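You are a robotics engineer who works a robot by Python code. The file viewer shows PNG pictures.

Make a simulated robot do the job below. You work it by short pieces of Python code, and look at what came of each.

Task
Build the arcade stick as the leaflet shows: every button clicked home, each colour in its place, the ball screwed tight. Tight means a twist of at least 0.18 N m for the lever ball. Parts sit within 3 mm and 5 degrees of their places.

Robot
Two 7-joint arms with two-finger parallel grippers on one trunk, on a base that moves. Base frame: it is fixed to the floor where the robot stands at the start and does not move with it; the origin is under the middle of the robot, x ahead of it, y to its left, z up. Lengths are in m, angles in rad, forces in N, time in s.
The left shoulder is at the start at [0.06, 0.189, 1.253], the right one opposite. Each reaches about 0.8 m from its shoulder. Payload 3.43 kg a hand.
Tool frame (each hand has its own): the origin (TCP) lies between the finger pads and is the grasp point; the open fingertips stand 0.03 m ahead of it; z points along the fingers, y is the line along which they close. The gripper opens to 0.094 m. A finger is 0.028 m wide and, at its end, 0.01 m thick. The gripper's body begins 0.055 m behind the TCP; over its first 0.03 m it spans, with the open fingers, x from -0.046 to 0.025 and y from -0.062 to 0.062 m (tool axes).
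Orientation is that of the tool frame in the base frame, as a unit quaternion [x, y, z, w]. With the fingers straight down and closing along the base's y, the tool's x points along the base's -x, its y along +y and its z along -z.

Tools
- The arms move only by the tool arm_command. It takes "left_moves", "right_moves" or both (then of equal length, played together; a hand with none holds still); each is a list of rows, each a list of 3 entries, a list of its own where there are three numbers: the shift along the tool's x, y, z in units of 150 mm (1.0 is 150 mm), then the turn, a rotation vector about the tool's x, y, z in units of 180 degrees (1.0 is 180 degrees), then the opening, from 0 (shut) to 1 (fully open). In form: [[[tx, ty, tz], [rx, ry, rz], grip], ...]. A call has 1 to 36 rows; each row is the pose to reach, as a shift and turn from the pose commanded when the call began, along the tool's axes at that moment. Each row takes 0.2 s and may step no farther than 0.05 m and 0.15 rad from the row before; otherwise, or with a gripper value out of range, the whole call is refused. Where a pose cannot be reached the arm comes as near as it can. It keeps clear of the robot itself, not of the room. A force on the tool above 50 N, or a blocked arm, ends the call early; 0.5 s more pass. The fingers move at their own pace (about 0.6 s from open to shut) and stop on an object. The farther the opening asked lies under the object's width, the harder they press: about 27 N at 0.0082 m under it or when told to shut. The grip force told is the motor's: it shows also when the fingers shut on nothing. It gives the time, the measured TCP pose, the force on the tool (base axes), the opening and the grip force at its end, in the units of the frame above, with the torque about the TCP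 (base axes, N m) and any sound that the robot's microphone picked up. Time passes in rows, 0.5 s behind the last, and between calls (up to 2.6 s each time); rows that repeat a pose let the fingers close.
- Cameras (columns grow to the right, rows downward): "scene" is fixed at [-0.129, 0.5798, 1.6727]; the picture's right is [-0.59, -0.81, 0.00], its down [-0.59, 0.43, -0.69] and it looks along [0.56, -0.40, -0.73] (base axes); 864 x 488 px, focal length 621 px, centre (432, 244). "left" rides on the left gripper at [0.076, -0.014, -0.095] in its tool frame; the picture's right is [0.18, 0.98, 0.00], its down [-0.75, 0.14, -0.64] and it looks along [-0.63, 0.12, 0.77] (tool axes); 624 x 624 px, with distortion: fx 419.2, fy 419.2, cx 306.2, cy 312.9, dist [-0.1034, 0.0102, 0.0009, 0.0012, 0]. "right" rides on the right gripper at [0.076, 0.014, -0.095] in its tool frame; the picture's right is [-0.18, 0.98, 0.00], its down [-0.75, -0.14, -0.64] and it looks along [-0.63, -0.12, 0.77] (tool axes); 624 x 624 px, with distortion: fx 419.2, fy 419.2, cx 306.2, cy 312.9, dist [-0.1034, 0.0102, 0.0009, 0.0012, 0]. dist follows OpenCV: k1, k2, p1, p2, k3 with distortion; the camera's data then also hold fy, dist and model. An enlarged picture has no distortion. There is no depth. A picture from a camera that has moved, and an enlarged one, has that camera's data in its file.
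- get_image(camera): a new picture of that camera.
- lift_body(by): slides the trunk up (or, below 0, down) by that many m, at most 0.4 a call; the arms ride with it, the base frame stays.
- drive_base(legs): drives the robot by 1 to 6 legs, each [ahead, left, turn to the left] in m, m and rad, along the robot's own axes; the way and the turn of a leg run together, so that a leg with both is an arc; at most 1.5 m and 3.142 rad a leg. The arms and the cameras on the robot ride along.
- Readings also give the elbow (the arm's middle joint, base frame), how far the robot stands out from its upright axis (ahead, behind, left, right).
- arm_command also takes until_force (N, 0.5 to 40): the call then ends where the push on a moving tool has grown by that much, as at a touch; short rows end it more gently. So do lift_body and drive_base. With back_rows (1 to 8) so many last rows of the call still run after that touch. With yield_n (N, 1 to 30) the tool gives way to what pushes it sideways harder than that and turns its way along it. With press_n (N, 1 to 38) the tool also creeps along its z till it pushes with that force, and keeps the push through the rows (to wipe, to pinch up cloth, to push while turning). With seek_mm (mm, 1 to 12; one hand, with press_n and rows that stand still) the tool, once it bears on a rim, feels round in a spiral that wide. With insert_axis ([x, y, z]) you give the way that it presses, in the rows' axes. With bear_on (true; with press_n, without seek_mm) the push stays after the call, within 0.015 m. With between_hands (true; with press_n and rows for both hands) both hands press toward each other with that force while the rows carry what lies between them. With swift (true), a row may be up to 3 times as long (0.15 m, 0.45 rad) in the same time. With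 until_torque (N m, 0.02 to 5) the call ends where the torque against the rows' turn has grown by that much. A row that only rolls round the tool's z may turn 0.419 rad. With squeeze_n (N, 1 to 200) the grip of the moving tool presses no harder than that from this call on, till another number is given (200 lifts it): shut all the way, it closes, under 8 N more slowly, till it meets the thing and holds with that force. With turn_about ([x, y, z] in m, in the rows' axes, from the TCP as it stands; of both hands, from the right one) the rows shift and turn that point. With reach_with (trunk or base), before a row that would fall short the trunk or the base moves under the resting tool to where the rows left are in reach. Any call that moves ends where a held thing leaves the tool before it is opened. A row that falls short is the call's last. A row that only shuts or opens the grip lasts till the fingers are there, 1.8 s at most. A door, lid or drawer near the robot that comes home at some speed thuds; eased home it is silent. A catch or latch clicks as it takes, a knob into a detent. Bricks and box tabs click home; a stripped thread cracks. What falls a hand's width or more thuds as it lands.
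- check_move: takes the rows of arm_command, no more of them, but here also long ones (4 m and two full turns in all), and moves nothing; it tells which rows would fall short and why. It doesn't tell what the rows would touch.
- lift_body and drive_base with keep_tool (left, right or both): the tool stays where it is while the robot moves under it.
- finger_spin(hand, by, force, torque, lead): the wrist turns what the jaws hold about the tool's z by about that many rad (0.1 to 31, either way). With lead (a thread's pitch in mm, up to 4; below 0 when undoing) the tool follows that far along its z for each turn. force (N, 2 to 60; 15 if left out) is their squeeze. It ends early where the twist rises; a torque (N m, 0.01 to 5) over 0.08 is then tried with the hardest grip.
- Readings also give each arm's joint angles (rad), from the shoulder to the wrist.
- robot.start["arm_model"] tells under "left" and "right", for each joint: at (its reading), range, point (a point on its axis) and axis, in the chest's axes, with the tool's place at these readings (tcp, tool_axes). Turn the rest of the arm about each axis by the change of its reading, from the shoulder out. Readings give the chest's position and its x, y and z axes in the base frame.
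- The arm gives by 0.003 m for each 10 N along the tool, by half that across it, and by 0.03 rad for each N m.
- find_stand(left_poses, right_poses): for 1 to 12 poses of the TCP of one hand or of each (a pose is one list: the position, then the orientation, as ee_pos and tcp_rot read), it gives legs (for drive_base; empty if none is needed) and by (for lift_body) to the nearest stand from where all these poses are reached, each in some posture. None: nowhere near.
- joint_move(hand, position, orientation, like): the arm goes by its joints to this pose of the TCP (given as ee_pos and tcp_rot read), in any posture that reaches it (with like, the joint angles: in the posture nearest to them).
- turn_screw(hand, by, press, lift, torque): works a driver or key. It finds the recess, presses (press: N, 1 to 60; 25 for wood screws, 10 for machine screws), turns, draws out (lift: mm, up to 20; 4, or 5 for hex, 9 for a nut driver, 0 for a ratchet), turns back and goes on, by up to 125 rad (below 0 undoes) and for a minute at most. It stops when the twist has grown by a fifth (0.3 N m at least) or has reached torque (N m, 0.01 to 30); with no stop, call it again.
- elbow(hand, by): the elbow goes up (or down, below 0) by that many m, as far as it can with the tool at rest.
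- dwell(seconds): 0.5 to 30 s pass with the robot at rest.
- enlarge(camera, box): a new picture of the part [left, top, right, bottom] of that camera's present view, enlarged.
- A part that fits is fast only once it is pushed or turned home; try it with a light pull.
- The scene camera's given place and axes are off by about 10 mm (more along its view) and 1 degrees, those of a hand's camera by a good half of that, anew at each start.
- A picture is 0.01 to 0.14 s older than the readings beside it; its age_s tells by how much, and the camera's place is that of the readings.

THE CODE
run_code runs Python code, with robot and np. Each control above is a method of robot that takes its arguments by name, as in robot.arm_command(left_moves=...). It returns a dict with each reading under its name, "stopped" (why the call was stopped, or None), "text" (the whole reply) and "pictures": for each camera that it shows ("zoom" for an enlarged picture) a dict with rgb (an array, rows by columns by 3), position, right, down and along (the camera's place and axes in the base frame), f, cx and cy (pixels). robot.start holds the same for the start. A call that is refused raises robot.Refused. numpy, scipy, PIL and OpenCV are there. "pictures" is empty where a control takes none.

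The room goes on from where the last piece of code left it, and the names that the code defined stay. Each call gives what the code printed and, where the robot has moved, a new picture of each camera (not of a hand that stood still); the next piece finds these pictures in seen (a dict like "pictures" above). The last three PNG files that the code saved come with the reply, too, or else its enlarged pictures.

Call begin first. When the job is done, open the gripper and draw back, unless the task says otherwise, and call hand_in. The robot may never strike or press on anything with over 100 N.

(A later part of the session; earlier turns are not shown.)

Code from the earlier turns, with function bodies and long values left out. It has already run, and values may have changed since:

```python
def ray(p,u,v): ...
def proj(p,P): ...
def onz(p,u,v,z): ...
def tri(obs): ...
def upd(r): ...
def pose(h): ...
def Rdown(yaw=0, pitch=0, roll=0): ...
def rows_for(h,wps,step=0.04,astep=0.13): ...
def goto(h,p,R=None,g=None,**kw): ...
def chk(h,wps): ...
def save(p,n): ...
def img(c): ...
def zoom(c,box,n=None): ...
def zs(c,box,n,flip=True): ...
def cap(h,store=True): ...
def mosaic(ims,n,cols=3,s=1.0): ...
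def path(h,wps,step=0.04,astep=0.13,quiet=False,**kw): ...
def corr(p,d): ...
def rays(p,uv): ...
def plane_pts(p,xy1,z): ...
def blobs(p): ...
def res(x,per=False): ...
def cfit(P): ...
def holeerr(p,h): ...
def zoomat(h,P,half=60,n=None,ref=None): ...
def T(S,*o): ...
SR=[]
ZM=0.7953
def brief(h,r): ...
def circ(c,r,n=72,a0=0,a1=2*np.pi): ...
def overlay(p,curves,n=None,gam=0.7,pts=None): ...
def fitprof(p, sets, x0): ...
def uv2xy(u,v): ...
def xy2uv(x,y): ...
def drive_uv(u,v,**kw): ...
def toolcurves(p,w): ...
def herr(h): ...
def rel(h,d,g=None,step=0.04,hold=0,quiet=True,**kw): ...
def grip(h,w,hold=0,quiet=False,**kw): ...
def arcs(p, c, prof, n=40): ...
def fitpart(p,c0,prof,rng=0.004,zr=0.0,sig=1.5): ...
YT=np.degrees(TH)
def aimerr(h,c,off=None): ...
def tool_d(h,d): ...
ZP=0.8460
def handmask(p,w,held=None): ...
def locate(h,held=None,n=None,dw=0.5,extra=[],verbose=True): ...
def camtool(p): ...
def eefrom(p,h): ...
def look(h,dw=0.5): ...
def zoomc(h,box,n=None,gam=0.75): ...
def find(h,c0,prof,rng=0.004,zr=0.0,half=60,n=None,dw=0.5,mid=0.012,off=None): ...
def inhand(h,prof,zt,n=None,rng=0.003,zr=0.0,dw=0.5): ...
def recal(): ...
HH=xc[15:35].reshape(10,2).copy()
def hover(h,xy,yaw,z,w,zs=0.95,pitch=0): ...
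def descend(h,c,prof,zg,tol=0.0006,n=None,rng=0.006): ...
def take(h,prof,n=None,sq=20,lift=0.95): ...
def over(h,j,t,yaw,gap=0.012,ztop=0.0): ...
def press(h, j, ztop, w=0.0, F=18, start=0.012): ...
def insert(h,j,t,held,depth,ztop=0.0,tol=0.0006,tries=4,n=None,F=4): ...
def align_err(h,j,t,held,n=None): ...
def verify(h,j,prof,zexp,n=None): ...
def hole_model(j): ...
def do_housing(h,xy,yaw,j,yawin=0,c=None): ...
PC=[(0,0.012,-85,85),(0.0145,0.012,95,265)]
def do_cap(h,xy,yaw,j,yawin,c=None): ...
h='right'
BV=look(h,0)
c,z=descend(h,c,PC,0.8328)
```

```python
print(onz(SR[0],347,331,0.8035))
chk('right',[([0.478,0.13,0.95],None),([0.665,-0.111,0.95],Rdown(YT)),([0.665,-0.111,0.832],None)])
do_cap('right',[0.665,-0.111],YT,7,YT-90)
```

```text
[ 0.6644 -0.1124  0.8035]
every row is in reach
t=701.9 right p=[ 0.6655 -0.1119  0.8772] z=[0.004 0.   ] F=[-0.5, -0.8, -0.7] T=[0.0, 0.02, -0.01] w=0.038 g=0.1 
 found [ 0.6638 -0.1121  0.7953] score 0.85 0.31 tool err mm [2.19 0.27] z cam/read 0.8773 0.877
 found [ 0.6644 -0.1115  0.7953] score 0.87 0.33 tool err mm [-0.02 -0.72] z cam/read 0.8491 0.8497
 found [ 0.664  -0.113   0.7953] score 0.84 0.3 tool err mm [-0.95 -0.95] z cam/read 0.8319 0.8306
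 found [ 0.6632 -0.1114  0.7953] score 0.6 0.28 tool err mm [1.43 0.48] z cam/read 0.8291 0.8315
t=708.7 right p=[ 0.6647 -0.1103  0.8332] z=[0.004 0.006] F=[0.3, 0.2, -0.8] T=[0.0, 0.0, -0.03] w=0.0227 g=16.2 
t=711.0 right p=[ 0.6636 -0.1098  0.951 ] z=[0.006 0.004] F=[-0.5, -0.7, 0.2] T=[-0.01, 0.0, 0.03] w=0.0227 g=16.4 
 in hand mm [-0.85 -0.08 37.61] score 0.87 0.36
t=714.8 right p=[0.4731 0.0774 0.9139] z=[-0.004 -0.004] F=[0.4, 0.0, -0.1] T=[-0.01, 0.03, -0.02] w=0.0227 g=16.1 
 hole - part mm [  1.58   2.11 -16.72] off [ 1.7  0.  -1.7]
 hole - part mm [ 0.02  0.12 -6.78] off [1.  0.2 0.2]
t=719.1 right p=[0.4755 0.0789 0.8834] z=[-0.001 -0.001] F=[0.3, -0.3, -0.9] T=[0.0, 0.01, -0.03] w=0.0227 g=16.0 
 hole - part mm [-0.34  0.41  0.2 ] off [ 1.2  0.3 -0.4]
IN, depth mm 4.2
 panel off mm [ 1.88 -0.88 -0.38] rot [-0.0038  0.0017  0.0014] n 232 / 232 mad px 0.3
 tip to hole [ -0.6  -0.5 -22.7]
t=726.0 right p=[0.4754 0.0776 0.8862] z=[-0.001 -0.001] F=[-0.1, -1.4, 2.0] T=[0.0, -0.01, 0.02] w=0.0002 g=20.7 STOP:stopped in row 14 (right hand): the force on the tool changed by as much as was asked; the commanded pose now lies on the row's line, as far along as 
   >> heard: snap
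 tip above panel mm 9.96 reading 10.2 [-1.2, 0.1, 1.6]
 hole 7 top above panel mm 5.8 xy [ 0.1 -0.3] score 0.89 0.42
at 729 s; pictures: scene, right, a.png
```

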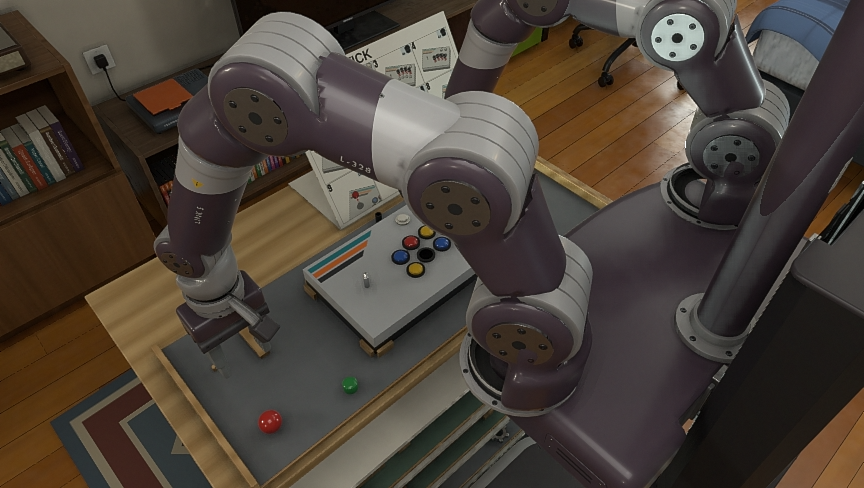

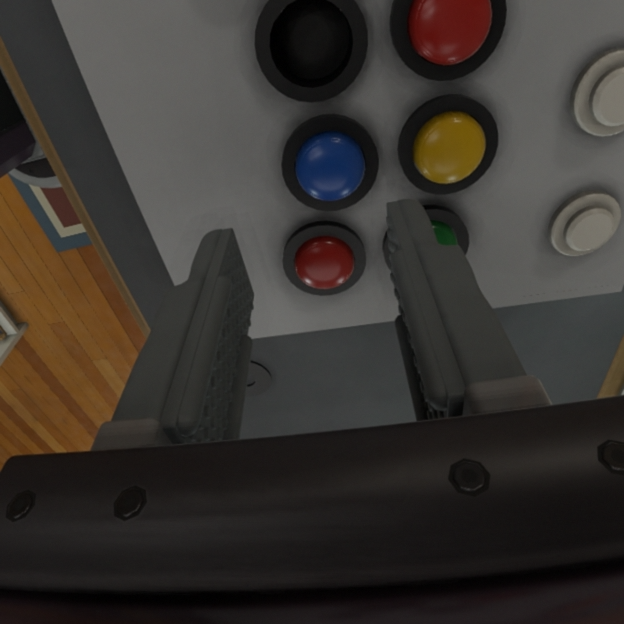

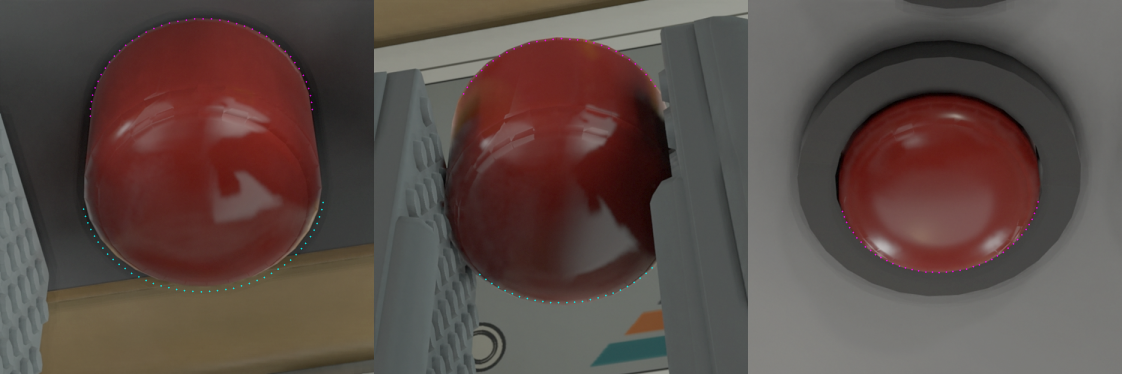

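```python
hover('right',[0.45,-0.15],YT,0.98,0.05,zs=0.97)
do_cap('left',[0.3565,0.3945],YT,5,YT+90)
```

```text
t=732.3 right p=[ 0.449  -0.1497  0.9805] z=[ 0.008 -0.004] F=[-0.2, -0.5, -0.2] T=[0.0, 0.01, -0.04] w=0.0496 g=0.0 
t=734.3 left p=[0.356  0.3929 0.8766] z=[-0.002  0.002] F=[0.4, -0.5, -0.1] T=[-0.03, -0.01, -0.01] w=0.0382 g=0.0 
 found [0.3564 0.3941 0.7953] score 0.77 0.26 tool err mm [-1.42  1.02] z cam/read 0.8774 0.8769
 found [0.3546 0.3952 0.7953] score 0.78 0.28 tool err mm [1.04 0.01] z cam/read 0.847 0.8478
 found [0.3559 0.3952 0.7953] score 0.84 0.29 tool err mm [ 0.25 -0.18] z cam/read 0.8339 0.8325
t=739.7 left p=[0.358  0.3944 0.8331] z=[0.002 0.   ] F=[-0.4, 0.3, 0.3] T=[0.03, 0.0, 0.02] w=0.0225 g=15.6 
t=742.0 left p=[0.3569 0.3937 0.95  ] z=[0.002 0.   ] F=[0.0, -0.2, -0.6] T=[-0.01, 0.02, 0.01] w=0.0225 g=16.3 
 in hand mm [-0.06  0.09 37.6 ] score 0.76 0.28
t=746.2 left p=[0.4753 0.1566 0.9145] z=[0.003 0.   ] F=[-0.1, 0.2, -0.6] T=[0.02, 0.0, -0.02] w=0.0225 g=16.0 
 hole - part mm [  0.17  -0.26 -15.81] off [ 1.5 -0.4  0.5]
 hole - part mm [ 0.21 -0.23 -6.36] off [ 0.2 -0.2 -0.9]
t=750.4 left p=[0.4753 0.1569 0.8827] z=[0.001 0.001] F=[0.1, -0.5, -0.3] T=[0.01, 0.03, -0.01] w=0.0225 g=16.0 
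 hole - part mm [-0.44  0.22  1.04] off [-0.8  0.4 -0.4]
IN, depth mm 5.0
 panel off mm [ 0.78  0.72 -1.52] rot [ 0.0031 -0.0021 -0.0014] n 288 / 288 mad px 0.3
 tip to hole [ -0.5   0.2 -22.7]
t=757.6 left p=[0.4769 0.1564 0.8862] z=[-0.002  0.004] F=[1.5, -0.3, 1.9] T=[-0.02, -0.04, 0.0] w=0.0 g=15.2 STOP:stopped in row 15 (left hand): the force on the tool changed by as much as was asked; the commanded pose now lies on the row's line, as far along as t
   >> heard: snap
 tip above panel mm 9.9 reading 9.9 [0.5, -0.8, 1.5]
 hole 5 top above panel mm 6.0 xy [-0.2 -0. ] score 0.8 0.38
at 760 s; pictures: scene, right, left, a.png
```

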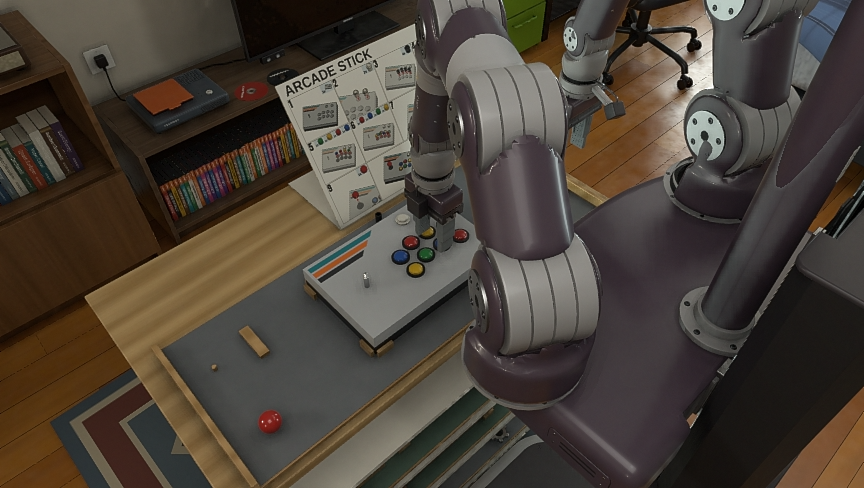

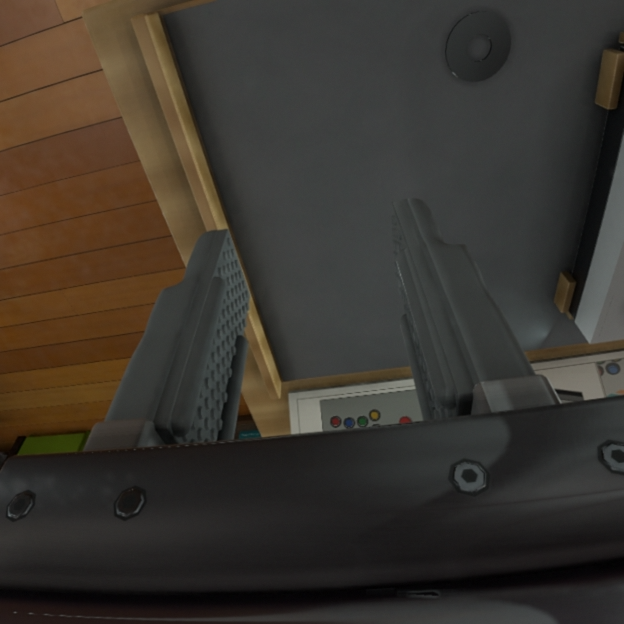

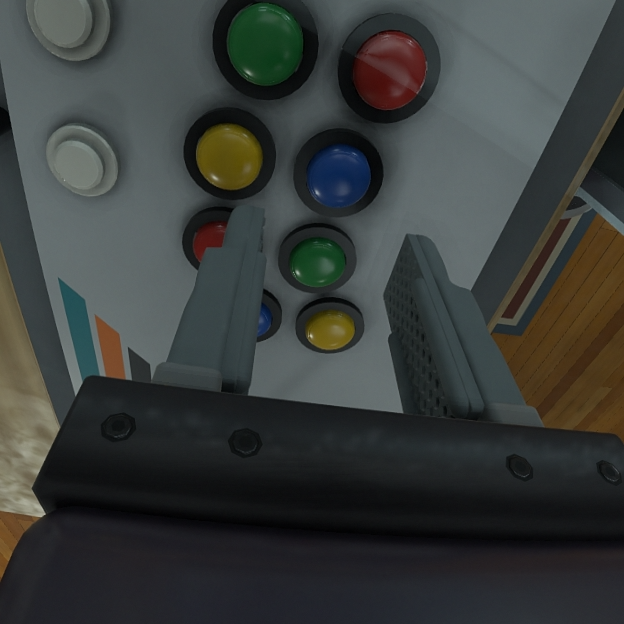

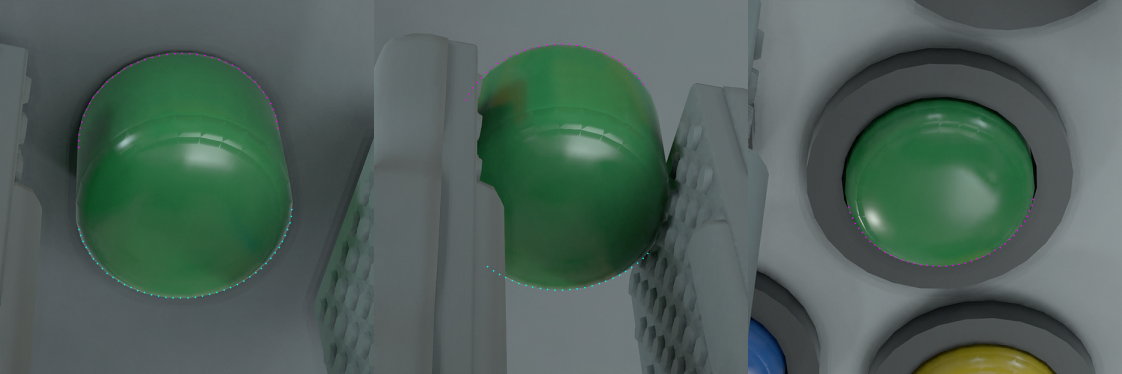

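```python
h='left'
hover(h,[0.48,0.245],YT+90,0.925,0.07,zs=0.95)
o1,p=locate(h); S1=zoomat(h,[0.4806,0.2805,0.862],55,'a.png',p)
hover(h,[0.465,0.28],YT,0.925,0.07,zs=0.93)
o2,p=locate(h); S2=zoomat(h,[0.4806,0.2805,0.862],55,'b.png',p)
hover(h,[0.60,0.17],YT-30,0.905,0.07,zs=0.95)
o3,p=locate(h); S3=zoomat(h,[0.6415,0.1511,0.81],55,'c.png',p)
```

```text
t=761.7 left p=[0.4807 0.2443 0.923 ] z=[-0.011 -0.003] F=[-0.3, 0.0, -0.2] T=[0.01, 0.02, 0.02] w=0.0705 g=0.1 
 panel off mm [ 0.41 -0.33 -1.55] rot [-0.0001  0.0014  0.0009] n 136 / 137 mad px 0.21
t=765.6 left p=[0.4645 0.2793 0.9258] z=[0.006 0.002] F=[1.0, 0.2, -0.3] T=[0.0, -0.01, -0.03] w=0.0705 g=0.0 
 panel off mm [ 0.55 -0.38 -1.4 ] rot [-0.0007 -0.0029 -0.0005] n 215 / 215 mad px 0.2
t=768.2 left p=[0.6008 0.1714 0.9056] z=[ 0.002 -0.   ] F=[0.6, -1.7, 1.0] T=[-0.03, -0.01, -0.01] w=0.0705 g=0.1 
 panel off mm [-0.5   0.23 -0.14] rot [-0.002  -0.0001  0.0004] n 95 / 95 mad px 0.2
at 769 s; pictures: scene, left, a.png, b.png, c.png
```

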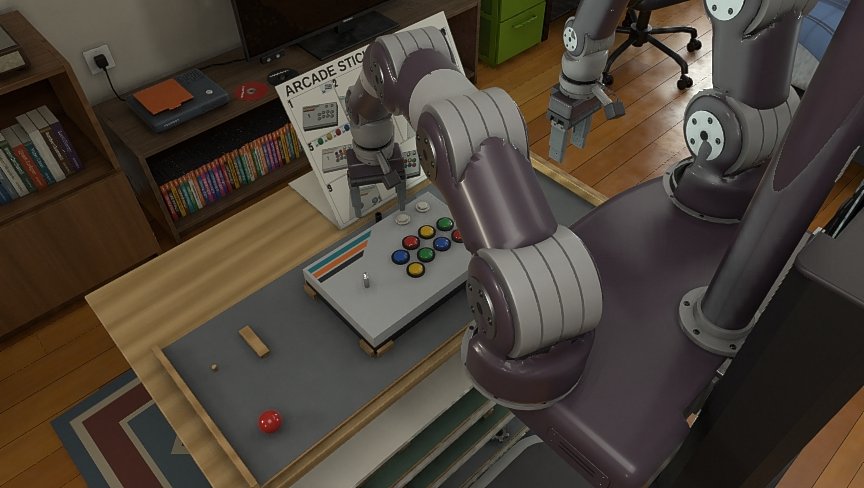

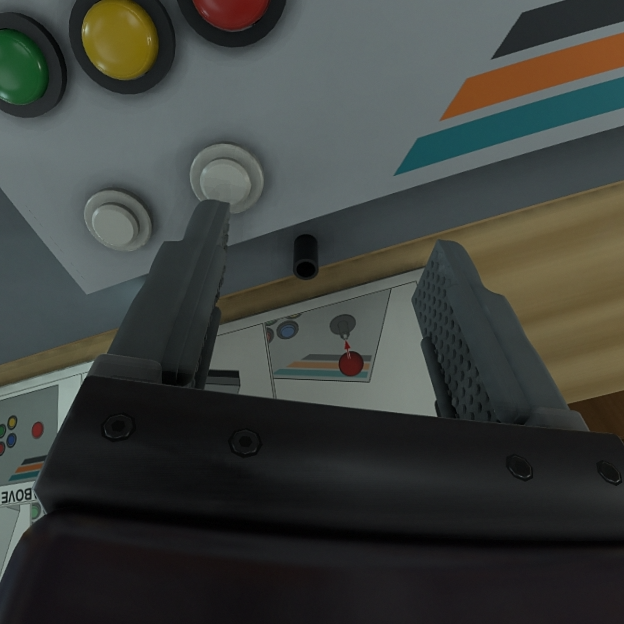

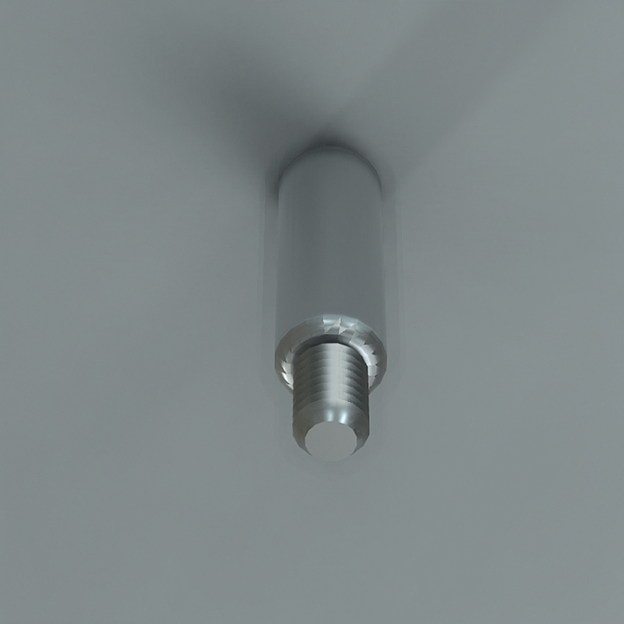

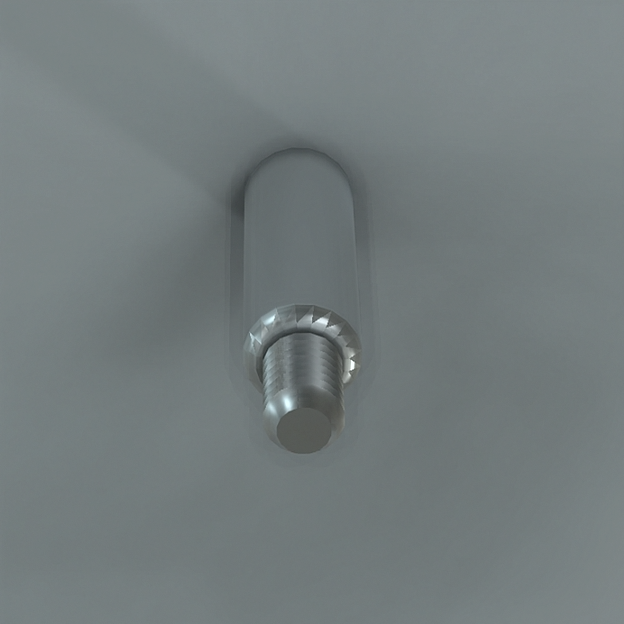

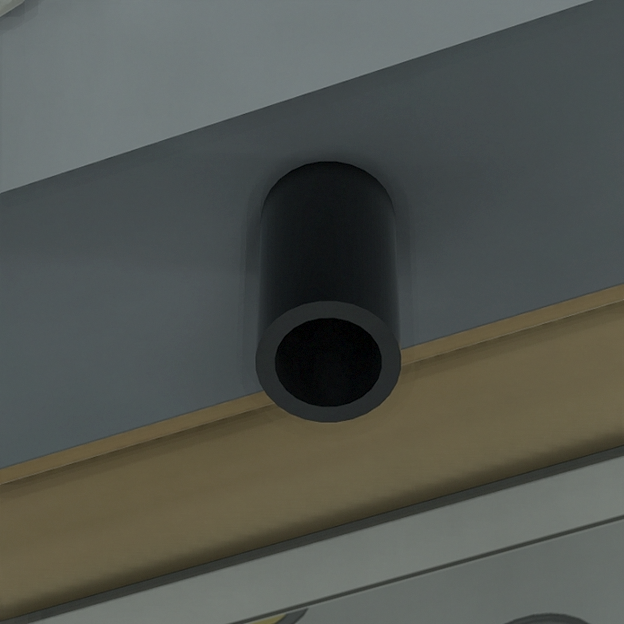

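```python
def shift(p,o):
    q=dict(p);q['position']=p['position']-o;return q
A1,A2=shift(S1,o1),shift(S2,o2)
tip,e=tri([(A1,331,441),(A2,304,431)]);print('tip',tip,e,tip[2]-ZP)
sh,e=tri([(A1,330.5,361),(A2,303,353)]);print('shoulder',sh,e,sh[2]-ZP)
ft,e=tri([(A1,329.5,193),(A2,298,197)]);print('foot',ft,e,ft[2]-ZP)
for A,(l,r_),(l2,r2),(l3,r3) in [(A1,((274,361),(387,361)),((293,425),(369,425)),((305,441),(357,441))),(A2,((243,353),(363,353)),((263,412),(345,412)),((277,431),(332,431)))]:
    print('dia',np.linalg.norm(onz(A,*l,sh[2])-onz(A,*r_,sh[2])),np.linalg.norm(onz(A,*l2,tip[2]-0.002)-onz(A,*r2,tip[2]-0.002)),np.linalg.norm(onz(A,*l3,tip[2])-onz(A,*r3,tip[2])))
sl=fitprof(S3,[[(261,220),(272,190),(295,170),(327,161),(360,169),(385,190),(395,215)],[(256,360),(268,326),(298,306),(330,300),(365,309),(392,332),(401,360),(390,393),(360,415),(330,422),(290,412),(265,390)],[(275,361),(288,333),(328,318),(365,330),(382,360),(368,392),(330,407),(290,393)]],[0.6415,0.151,0.006,0.82,0.006,0.82,0.0045]);print(sl,sl[0][3]-ZM)
chk('left',[([0.6415,0.151,0.905],Rdown(YT)),([0.6415,0.151,0.836],None)])
```

```text
tip [0.4792 0.2796 0.8812] [np.float64(0.000164333142513377), np.float64(0.0001643331425133454)] 0.03521775199632449
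shoulder [0.4792 0.2797 0.8708] [np.float64(8.191568272037691e-05), np.float64(8.191568272032079e-05)] 0.024828590870661915
foot [0.4792 0.2796 0.8464] [np.float64(3.439051260257471e-05), np.float64(3.439051260260883e-05)] 0.0004114071971444977
dia 0.009011252774218536 0.005850406624363769 0.00396868682833625
dia 0.009050177146302862 0.005955893739316557 0.003963817971124037
(array([0.6403, 0.1529, 0.0067, 0.8204, 0.0067, 0.8205, 0.005 ]), np.float64(0.04235743417487143)) 0.025080604903366832
every row is in reach
at 769 s; pictures: scene
```

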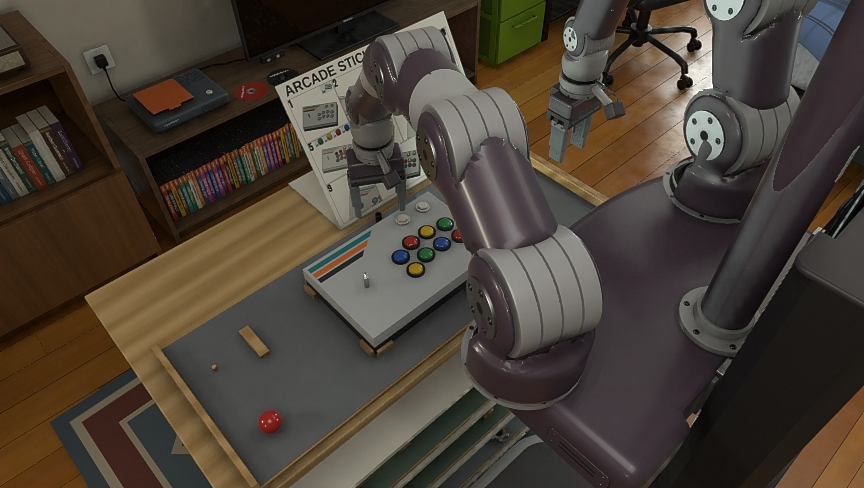

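```python
HH=np.vstack([HH[:10],[0.4792,0.2796]])
PS=[(0.025,0.0067,-180,180),(0.025,0.005,-180,180),(0,0.0067,-80,80)]
PSh=[(0.025,0.0067,-50,50),(0.025,0.0067,140,220),(0.025,0.005,-180,180),(0,0.0067,-70,70)]
goto(h,[0.6403,0.1529,0.90],Rdown(YT),0.03/0.094)
rel(h,[0,0,-0.015])
c,z=descend(h,[0.6403,0.1529,ZM],PS,0.839,tol=0.0005,n='a.png')
```

```text
t=770.1 left p=[0.6404 0.1517 0.9021] z=[ 0.    -0.002] F=[0.3, 0.3, -0.4] T=[0.0, 0.02, 0.02] w=0.0302 g=0.1 
 found [0.641  0.1519 0.7953] score 0.85 0.26 tool err mm [-0.05  0.58] z cam/read 0.8857 0.885
 found [0.6411 0.1523 0.7953] score 0.81 0.31 tool err mm [-1.06  0.37] z cam/read 0.855 0.8552
 found [0.6394 0.1521 0.7953] score 0.83 0.29 tool err mm [ 0.12 -0.66] z cam/read 0.8382 0.8391
 found [0.64   0.1518 0.7953] score 0.84 0.3 tool err mm [ 0.55 -0.05] z cam/read 0.8372 0.8395
at 776 s; pictures: scene, left, a.png
```

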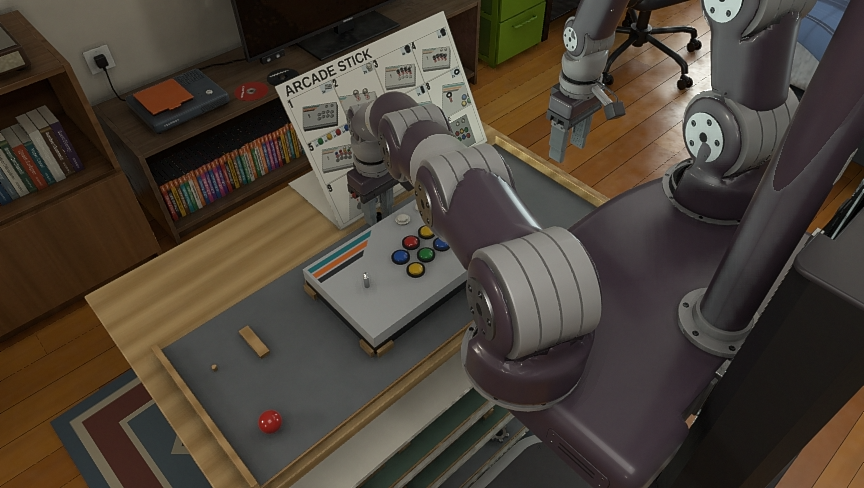

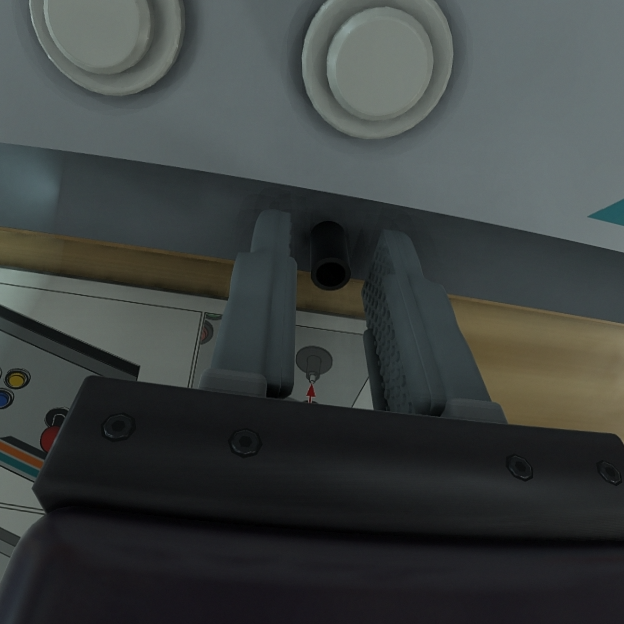

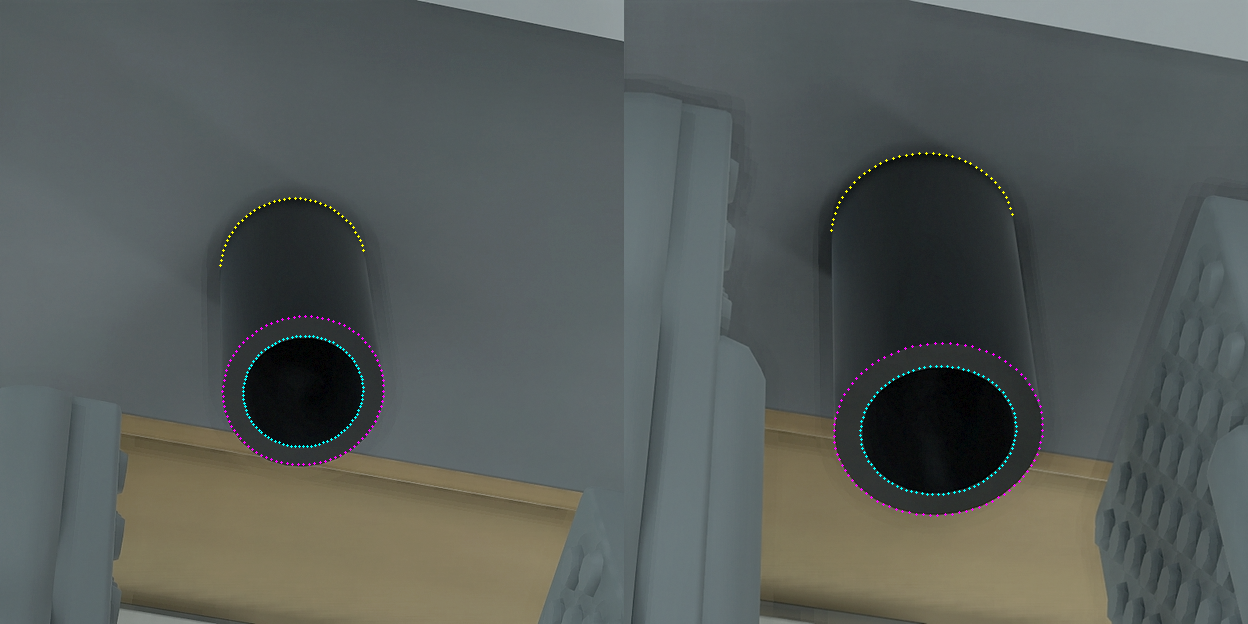

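```python
t,z=take(h,PSh,'a.png',sq=15,lift=0.96); held=(t,0.007,0.025)
over(h,10,t,YT+45,gap=0.008,ztop=0.0352)
o,p=locate(h,held,'b.png'); P,R=p['ee']; d=np.r_[HH[10],ZP]+o-(P+R.apply(t));print(d*1000)
def shaftov(h,o,t,rr,n):
    z=zoomat(h,np.r_[HH[10],ZP+0.028],60); P,R=z['ee']
    overlay(z,[circ(np.r_[HH[10],ZP]+o,0.0045,30),circ(np.r_[HH[10],ZP+0.0248]+o,0.0045,30),circ(np.r_[HH[10],ZP+0.0352]+o,0.002,15),circ(P+R.apply(t),rr,40)],n); return z
z=shaftov(h,o,t,0.0067,'c.png')
```

```text
t=777.2 left p=[0.6403 0.152  0.8391] z=[ 0.    -0.002] F=[0.0, -0.1, -0.5] T=[-0.03, -0.01, -0.02] w=0.012 g=15.4 
t=779.5 left p=[0.6396 0.152  0.9554] z=[ 0.    -0.002] F=[0.6, -0.1, 0.1] T=[-0.01, 0.01, -0.04] w=0.012 g=15.8 
   >> left hand out of reach, approached as far as the arm can: row 3 (row 3: joint 6 at its end (1 is at the shoulder); short by 0.006 m and 0.0 rad)
 in hand mm [-0.53 -0.25 42.68] score 0.53 0.28
t=782.0 left p=[0.4778 0.2796 0.9459] z=[ 0.003 -0.001] F=[0.3, -0.6, 0.2] T=[-0.03, 0.0, 0.03] w=0.012 g=15.7 
 panel off mm [ 0.11  0.41 -1.31] rot [-0.0001 -0.0001 -0.0002] n 62 / 62 mad px 0.2
[  2.4043  -0.7409 -42.1395]
at 783 s; pictures: scene, left, a.png, b.png, c.png
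```

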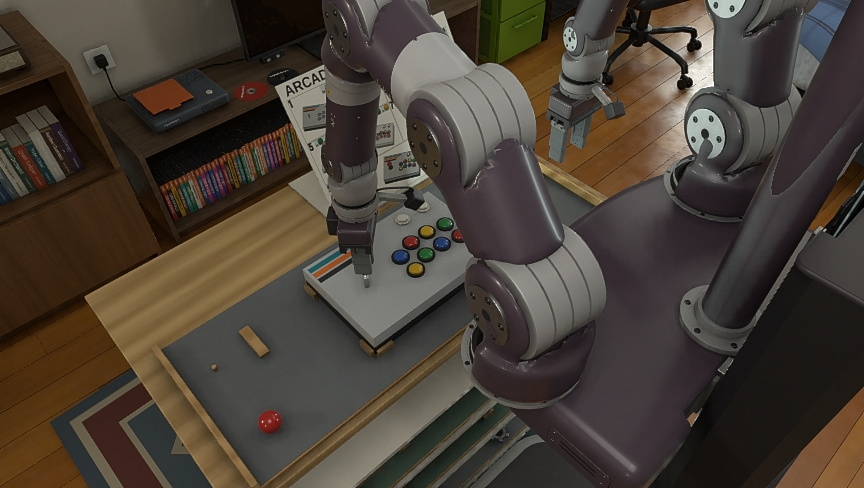

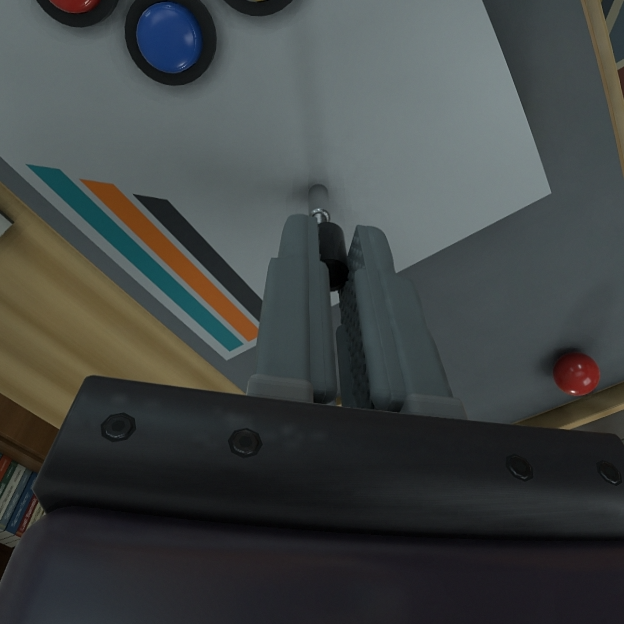

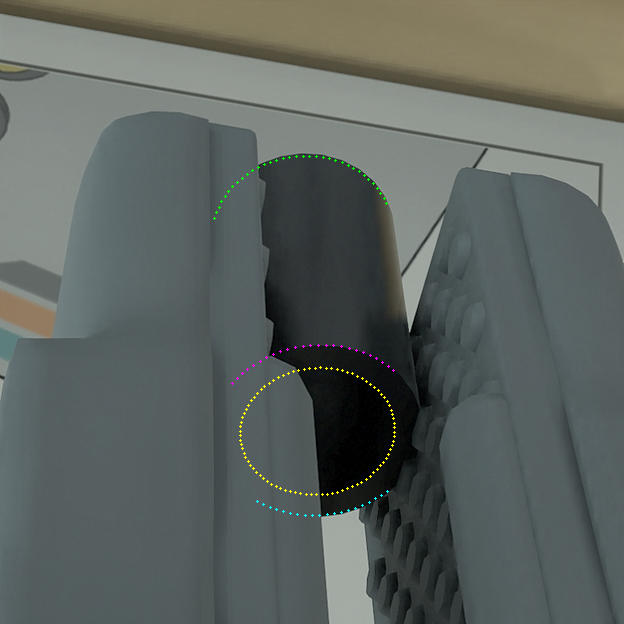

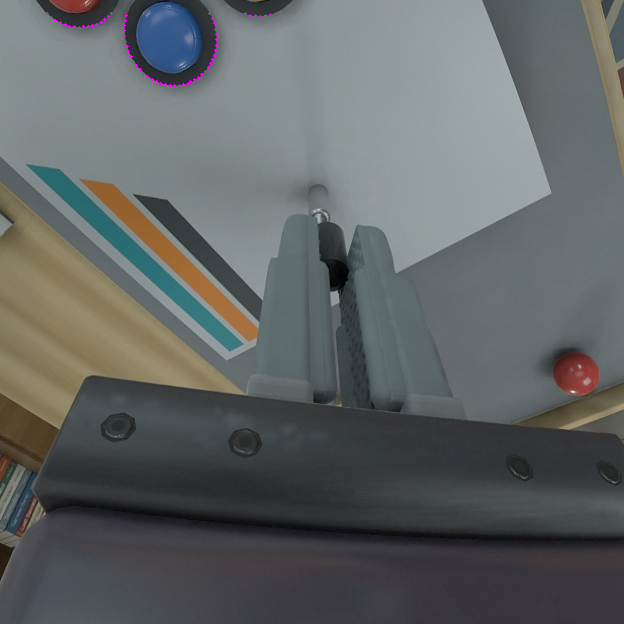

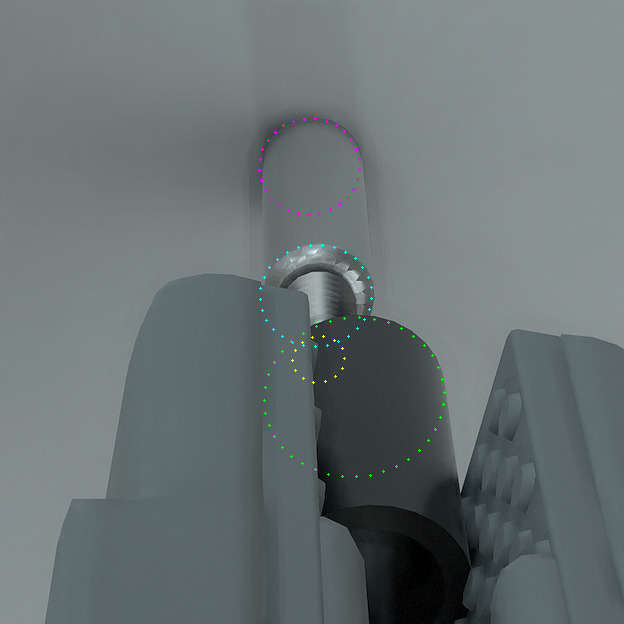

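```python
goto(h,pose(h)[0],Rdown(YT))
for k in range(3):
    d=align_err(h,10,t,held)
    if np.hypot(*d[:2])<0.0006: break
    rel(h,[d[0]*0.8,d[1]*0.8,0])
r=rel(h,[0,0,d[2]+0.029],step=0.0015,until_force=3,quiet=False)
assert not r['stopped']
for k in range(3):
    d=align_err(h,10,t,held)
    if np.hypot(*d[:2])<0.0005: break
    rel(h,[d[0]*0.7,d[1]*0.7,0])
r=rel(h,[0,0,d[2]+0.012],step=0.001,until_force=3,quiet=False)
d=align_err(h,10,t,held)
o,p=locate(h,held);z=shaftov(h,o,t,0.0067,'c.png')
```

```text
t=784.8 left p=[0.4776 0.2803 0.9309] z=[-0.004  0.002] F=[0.4, 0.1, -0.7] T=[0.04, 0.01, -0.04] w=0.012 g=15.8 
 hole - part mm [  1.75  -1.24 -43.06] off [ 0.1 -0.8 -2.1]
 hole - part mm [  0.55  -0.21 -42.78] off [-0.2  0.  -1.5]
t=788.8 left p=[0.4811 0.2786 0.9174] z=[-0.004  0.002] F=[-0.4, 0.1, -0.3] T=[-0.02, 0.0, 0.01] w=0.012 g=16.1 
 hole - part mm [ -0.19  -0.14 -29.11] off [ 0.1  0.4 -0.8]
t=793.2 left p=[0.4794 0.2797 0.9004] z=[-0.006 -0.   ] F=[-1.2, -1.0, 1.0] T=[0.0, -0.01, -0.02] w=0.012 g=15.7 
 hole - part mm [  0.43  -0.26 -12.29] off [ 0.8  0.4 -1.1]
 panel off mm [ 0.82  0.35 -1.08] rot [-0.0015 -0.0015 -0.0014] n 183 / 183 mad px 0.21
at 794 s; pictures: scene, left, c.png
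```

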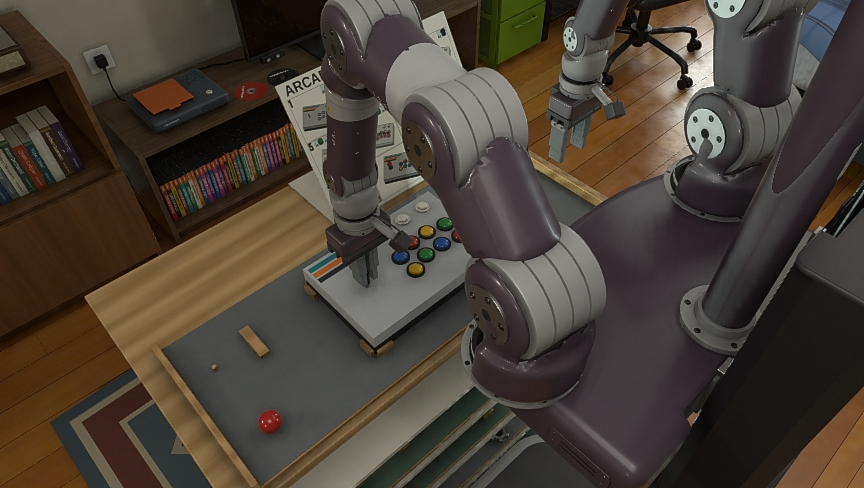

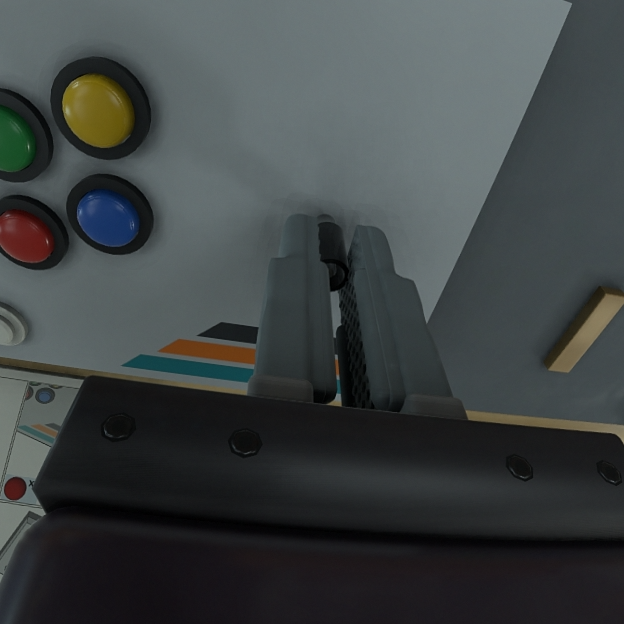

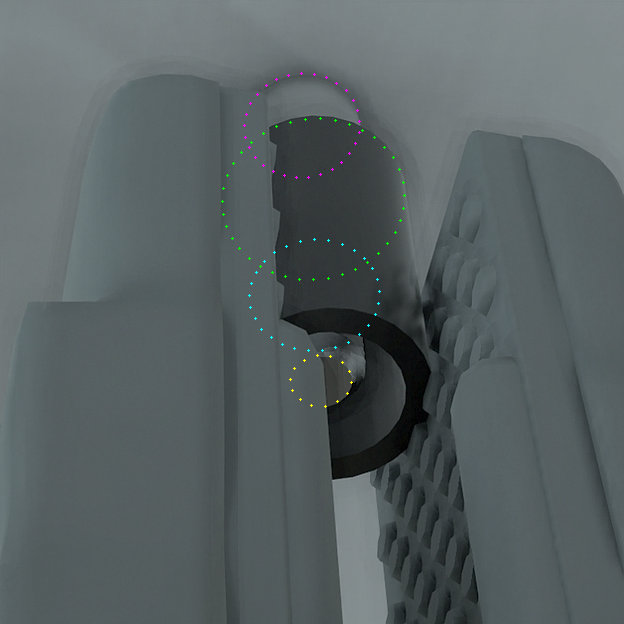

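```python
r=rel(h,[0,0,-0.018],step=0.001,until_force=8,quiet=False)
d=align_err(h,10,t,held)
grip(h,0.035,hold=1)
rel(h,[0,0,0.035]);rel(h,[-0.02,0,0],g=0.6)
o,p=locate(h); z=zoomat(h,np.r_[HH[10],ZP+0.018],55,None,p)
overlay(z,[circ(np.r_[HH[10],ZP]+o,0.0067,30),circ(np.r_[HH[10],ZP+0.025]+o,0.0067,30),circ(np.r_[HH[10],ZP+0.0352]+o,0.002,15)],'a.png')
hover('left',[0.40,0.52],YT,0.98,0.06,zs=0.97)
h='right'
hover(h,[0.385,-0.055],YT,0.86,0.06)
p=look(h); W1=zoomat(h,[0.4136,-0.0527,ZM],70,'b.png',p)
```

```text
t=797.8 left p=[0.4791 0.2797 0.8907] z=[-0.004  0.002] F=[-0.7, -0.2, 1.4] T=[-0.02, 0.02, -0.01] w=0.012 g=15.8 STOP:stopped in row 15 (left hand): the force on the tool changed by as much as was asked; the commanded pose now lies on the row's line, as far along as t
 hole - part mm [ 0.38 -0.17 -1.69] off [ 0.7 -0.9 -0.5]
t=799.0 left p=[0.4792 0.28   0.8904] z=[-0.006 -0.   ] F=[0.1, 0.6, -0.5] T=[-0.03, 0.02, -0.01] w=0.035 g=0.0 
 panel off mm [ 0.33 -1.01 -1.13] rot [-0.0002 -0.0031 -0.0003] n 236 / 236 mad px 0.2
t=803.5 left p=[0.4    0.5205 0.9792] z=[ 0.004 -0.002] F=[0.3, 0.7, 0.3] T=[0.0, 0.02, -0.01] w=0.0603 g=0.1 
t=805.1 right p=[ 0.3839 -0.0541  0.8614] z=[ 0.    -0.004] F=[0.3, -0.7, 1.1] T=[0.04, -0.01, 0.02] w=0.06 g=0.2
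at 806 s; pictures: scene, right, left, a.png, b.png
```

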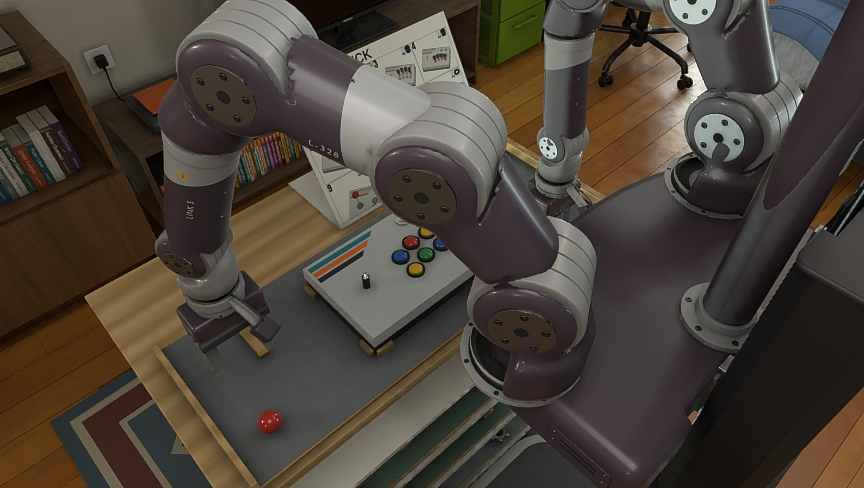

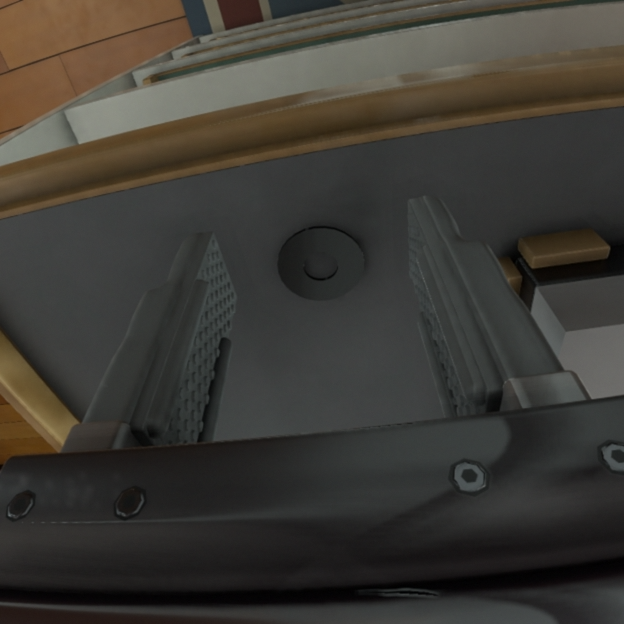

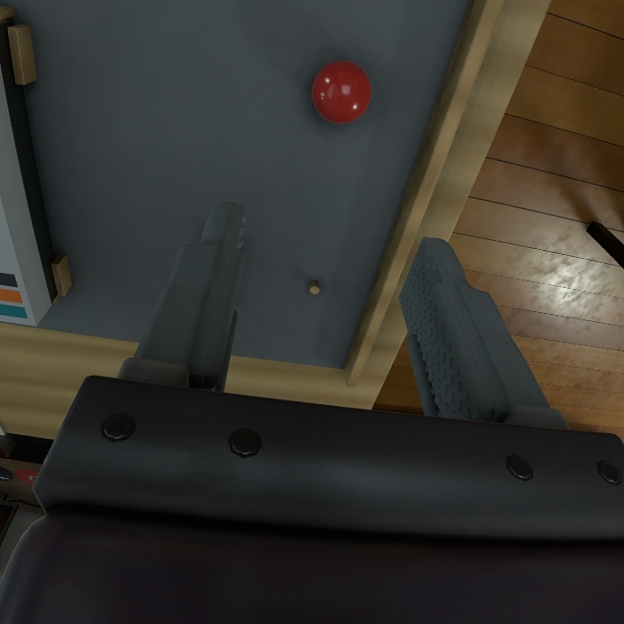

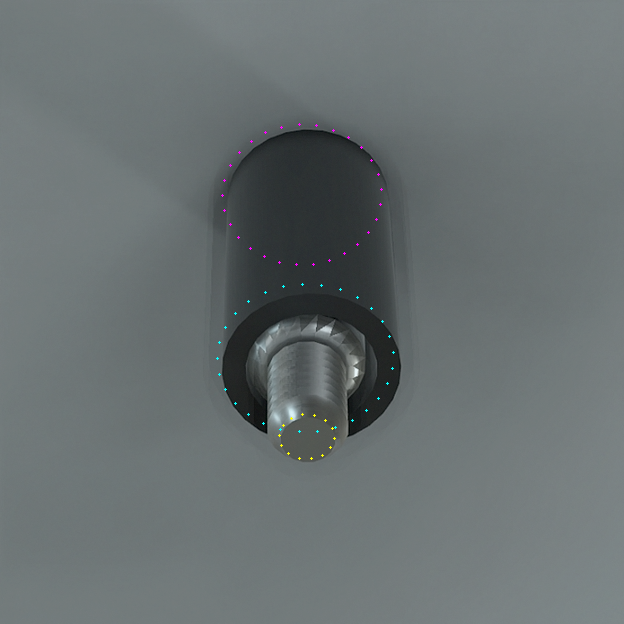

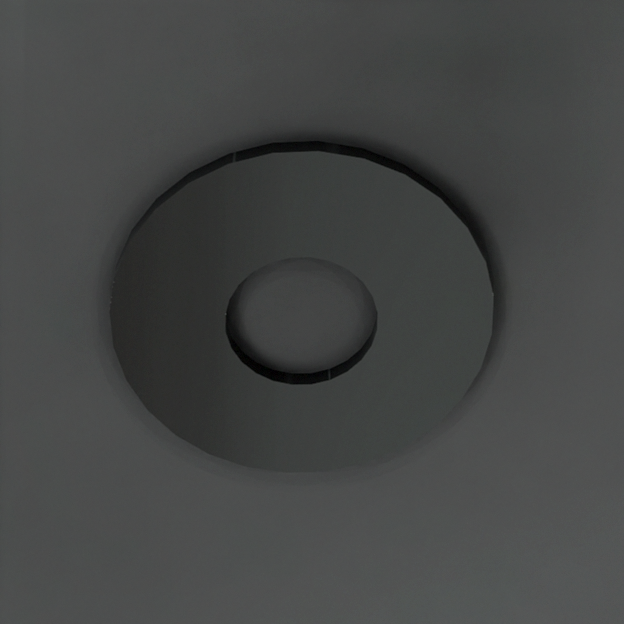

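```python
wf=fitprof(W1,[[(135,225),(175,182),(235,153),(290,142),(335,143),(400,163),(450,200),(480,245)],[(110,315),(130,390),(185,445),(260,470),(140,228),(235,162),(335,153),(400,173),(485,265),(493,310),(480,370)],[(226,322),(240,280),(300,257),(355,275),(378,318),(355,365),(300,384),(245,362)]],[0.4136,-0.0527,0.019,0.797,0.019,0.797,0.0075]);print(wf,wf[0][3]-ZM)
h='left'
hover(h,HH[10],YT,0.925,0.032,zs=0.95)
o,p=locate(h);P,R=p['ee'];d=np.r_[HH[10],ZP]+o-(P+R.apply([0,0,0.03]));print(d)
r=rel(h,[d[0],d[1],d[2]+0.010],step=0.005,until_force=4)
o,p=locate(h);P,R=p['ee'];d=np.r_[HH[10],ZP]+o-(P+R.apply([0,0,0.03]));print(d)
if np.hypot(*d[:2])>0.0007: rel(h,[d[0],d[1],0])
grip(h,0.0,squeeze_n=30,hold=2)
o,p=locate(h);z0=p['ee'][0][2]-o[2]
r=rel(h,[0,0,-0.008],step=0.001,until_force=18,quiet=False)
o,p=locate(h);print('sank mm',(z0-(p['ee'][0][2]-o[2]))*1000)
grip(h,0.035,hold=1)
rel(h,[0,0,0.05])
goto(h,[0.44,0.33,0.93],Rdown(-50,25),1.0)
p=look(h);zoomat(h,np.r_[HH[10],ZP+0.015],52,'a.png',p)
```

```text
(array([ 0.4128, -0.0541,  0.0188,  0.7974,  0.0189,  0.7971,  0.0075]), np.float64(0.09310161728050034)) 0.0021105581099276627
t=808.2 left p=[0.4786 0.2763 0.9273] z=[0.002 0.   ] F=[0.2, 1.0, 0.0] T=[0.02, -0.02, 0.03] w=0.0317 g=0.1 
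 panel off mm [ 0.02 -1.89 -1.79] rot [-0.0014 -0.0037  0.0007] n 246 / 246 mad px 0.2
[ 0.0012  0.0021 -0.0514]
 panel off mm [-0.15 -0.3  -0.83] rot [-0.0012 -0.0003  0.0005] n 165 / 165 mad px 0.21
[-0.0001 -0.0004 -0.0094]
t=812.4 left p=[0.4802 0.2803 0.8855] z=[0. 0.] F=[-0.3, -0.6, -0.2] T=[-0.06, 0.0, 0.0] w=0.0118 g=26.9 
 panel off mm [-0.33 -0.32 -0.84] rot [-0.0018 -0.0004  0.0003] n 164 / 164 mad px 0.2
t=815.1 left p=[0.4799 0.2796 0.8844] z=[0. 0.] F=[-0.1, -0.7, 0.7] T=[0.03, 0.0, -0.01] w=0.0118 g=26.8 STOP:stopped in row 8 (left hand): the force on the tool changed by as much as was asked; the commanded pose now lies on the row's line, as far along as th
 panel off mm [-0.69 -1.64 -0.54] rot [-0.0009 -0.0032 -0.0005] n 167 / 167 mad px 0.2
sank mm 0.22421211545398112
t=816.4 left p=[0.4807 0.2809 0.8846] z=[0. 0.] F=[-0.4, -0.5, 0.2] T=[-0.01, -0.04, 0.01] w=0.0345 g=0.0 
t=819.4 left p=[0.4408 0.3297 0.9303] z=[ 0.275 -0.324] F=[-0.9, -0.6, -0.1] T=[0.01, 0.02, -0.01] w=0.0941 g=0.0
at 820 s; pictures: scene, left, a.png
```

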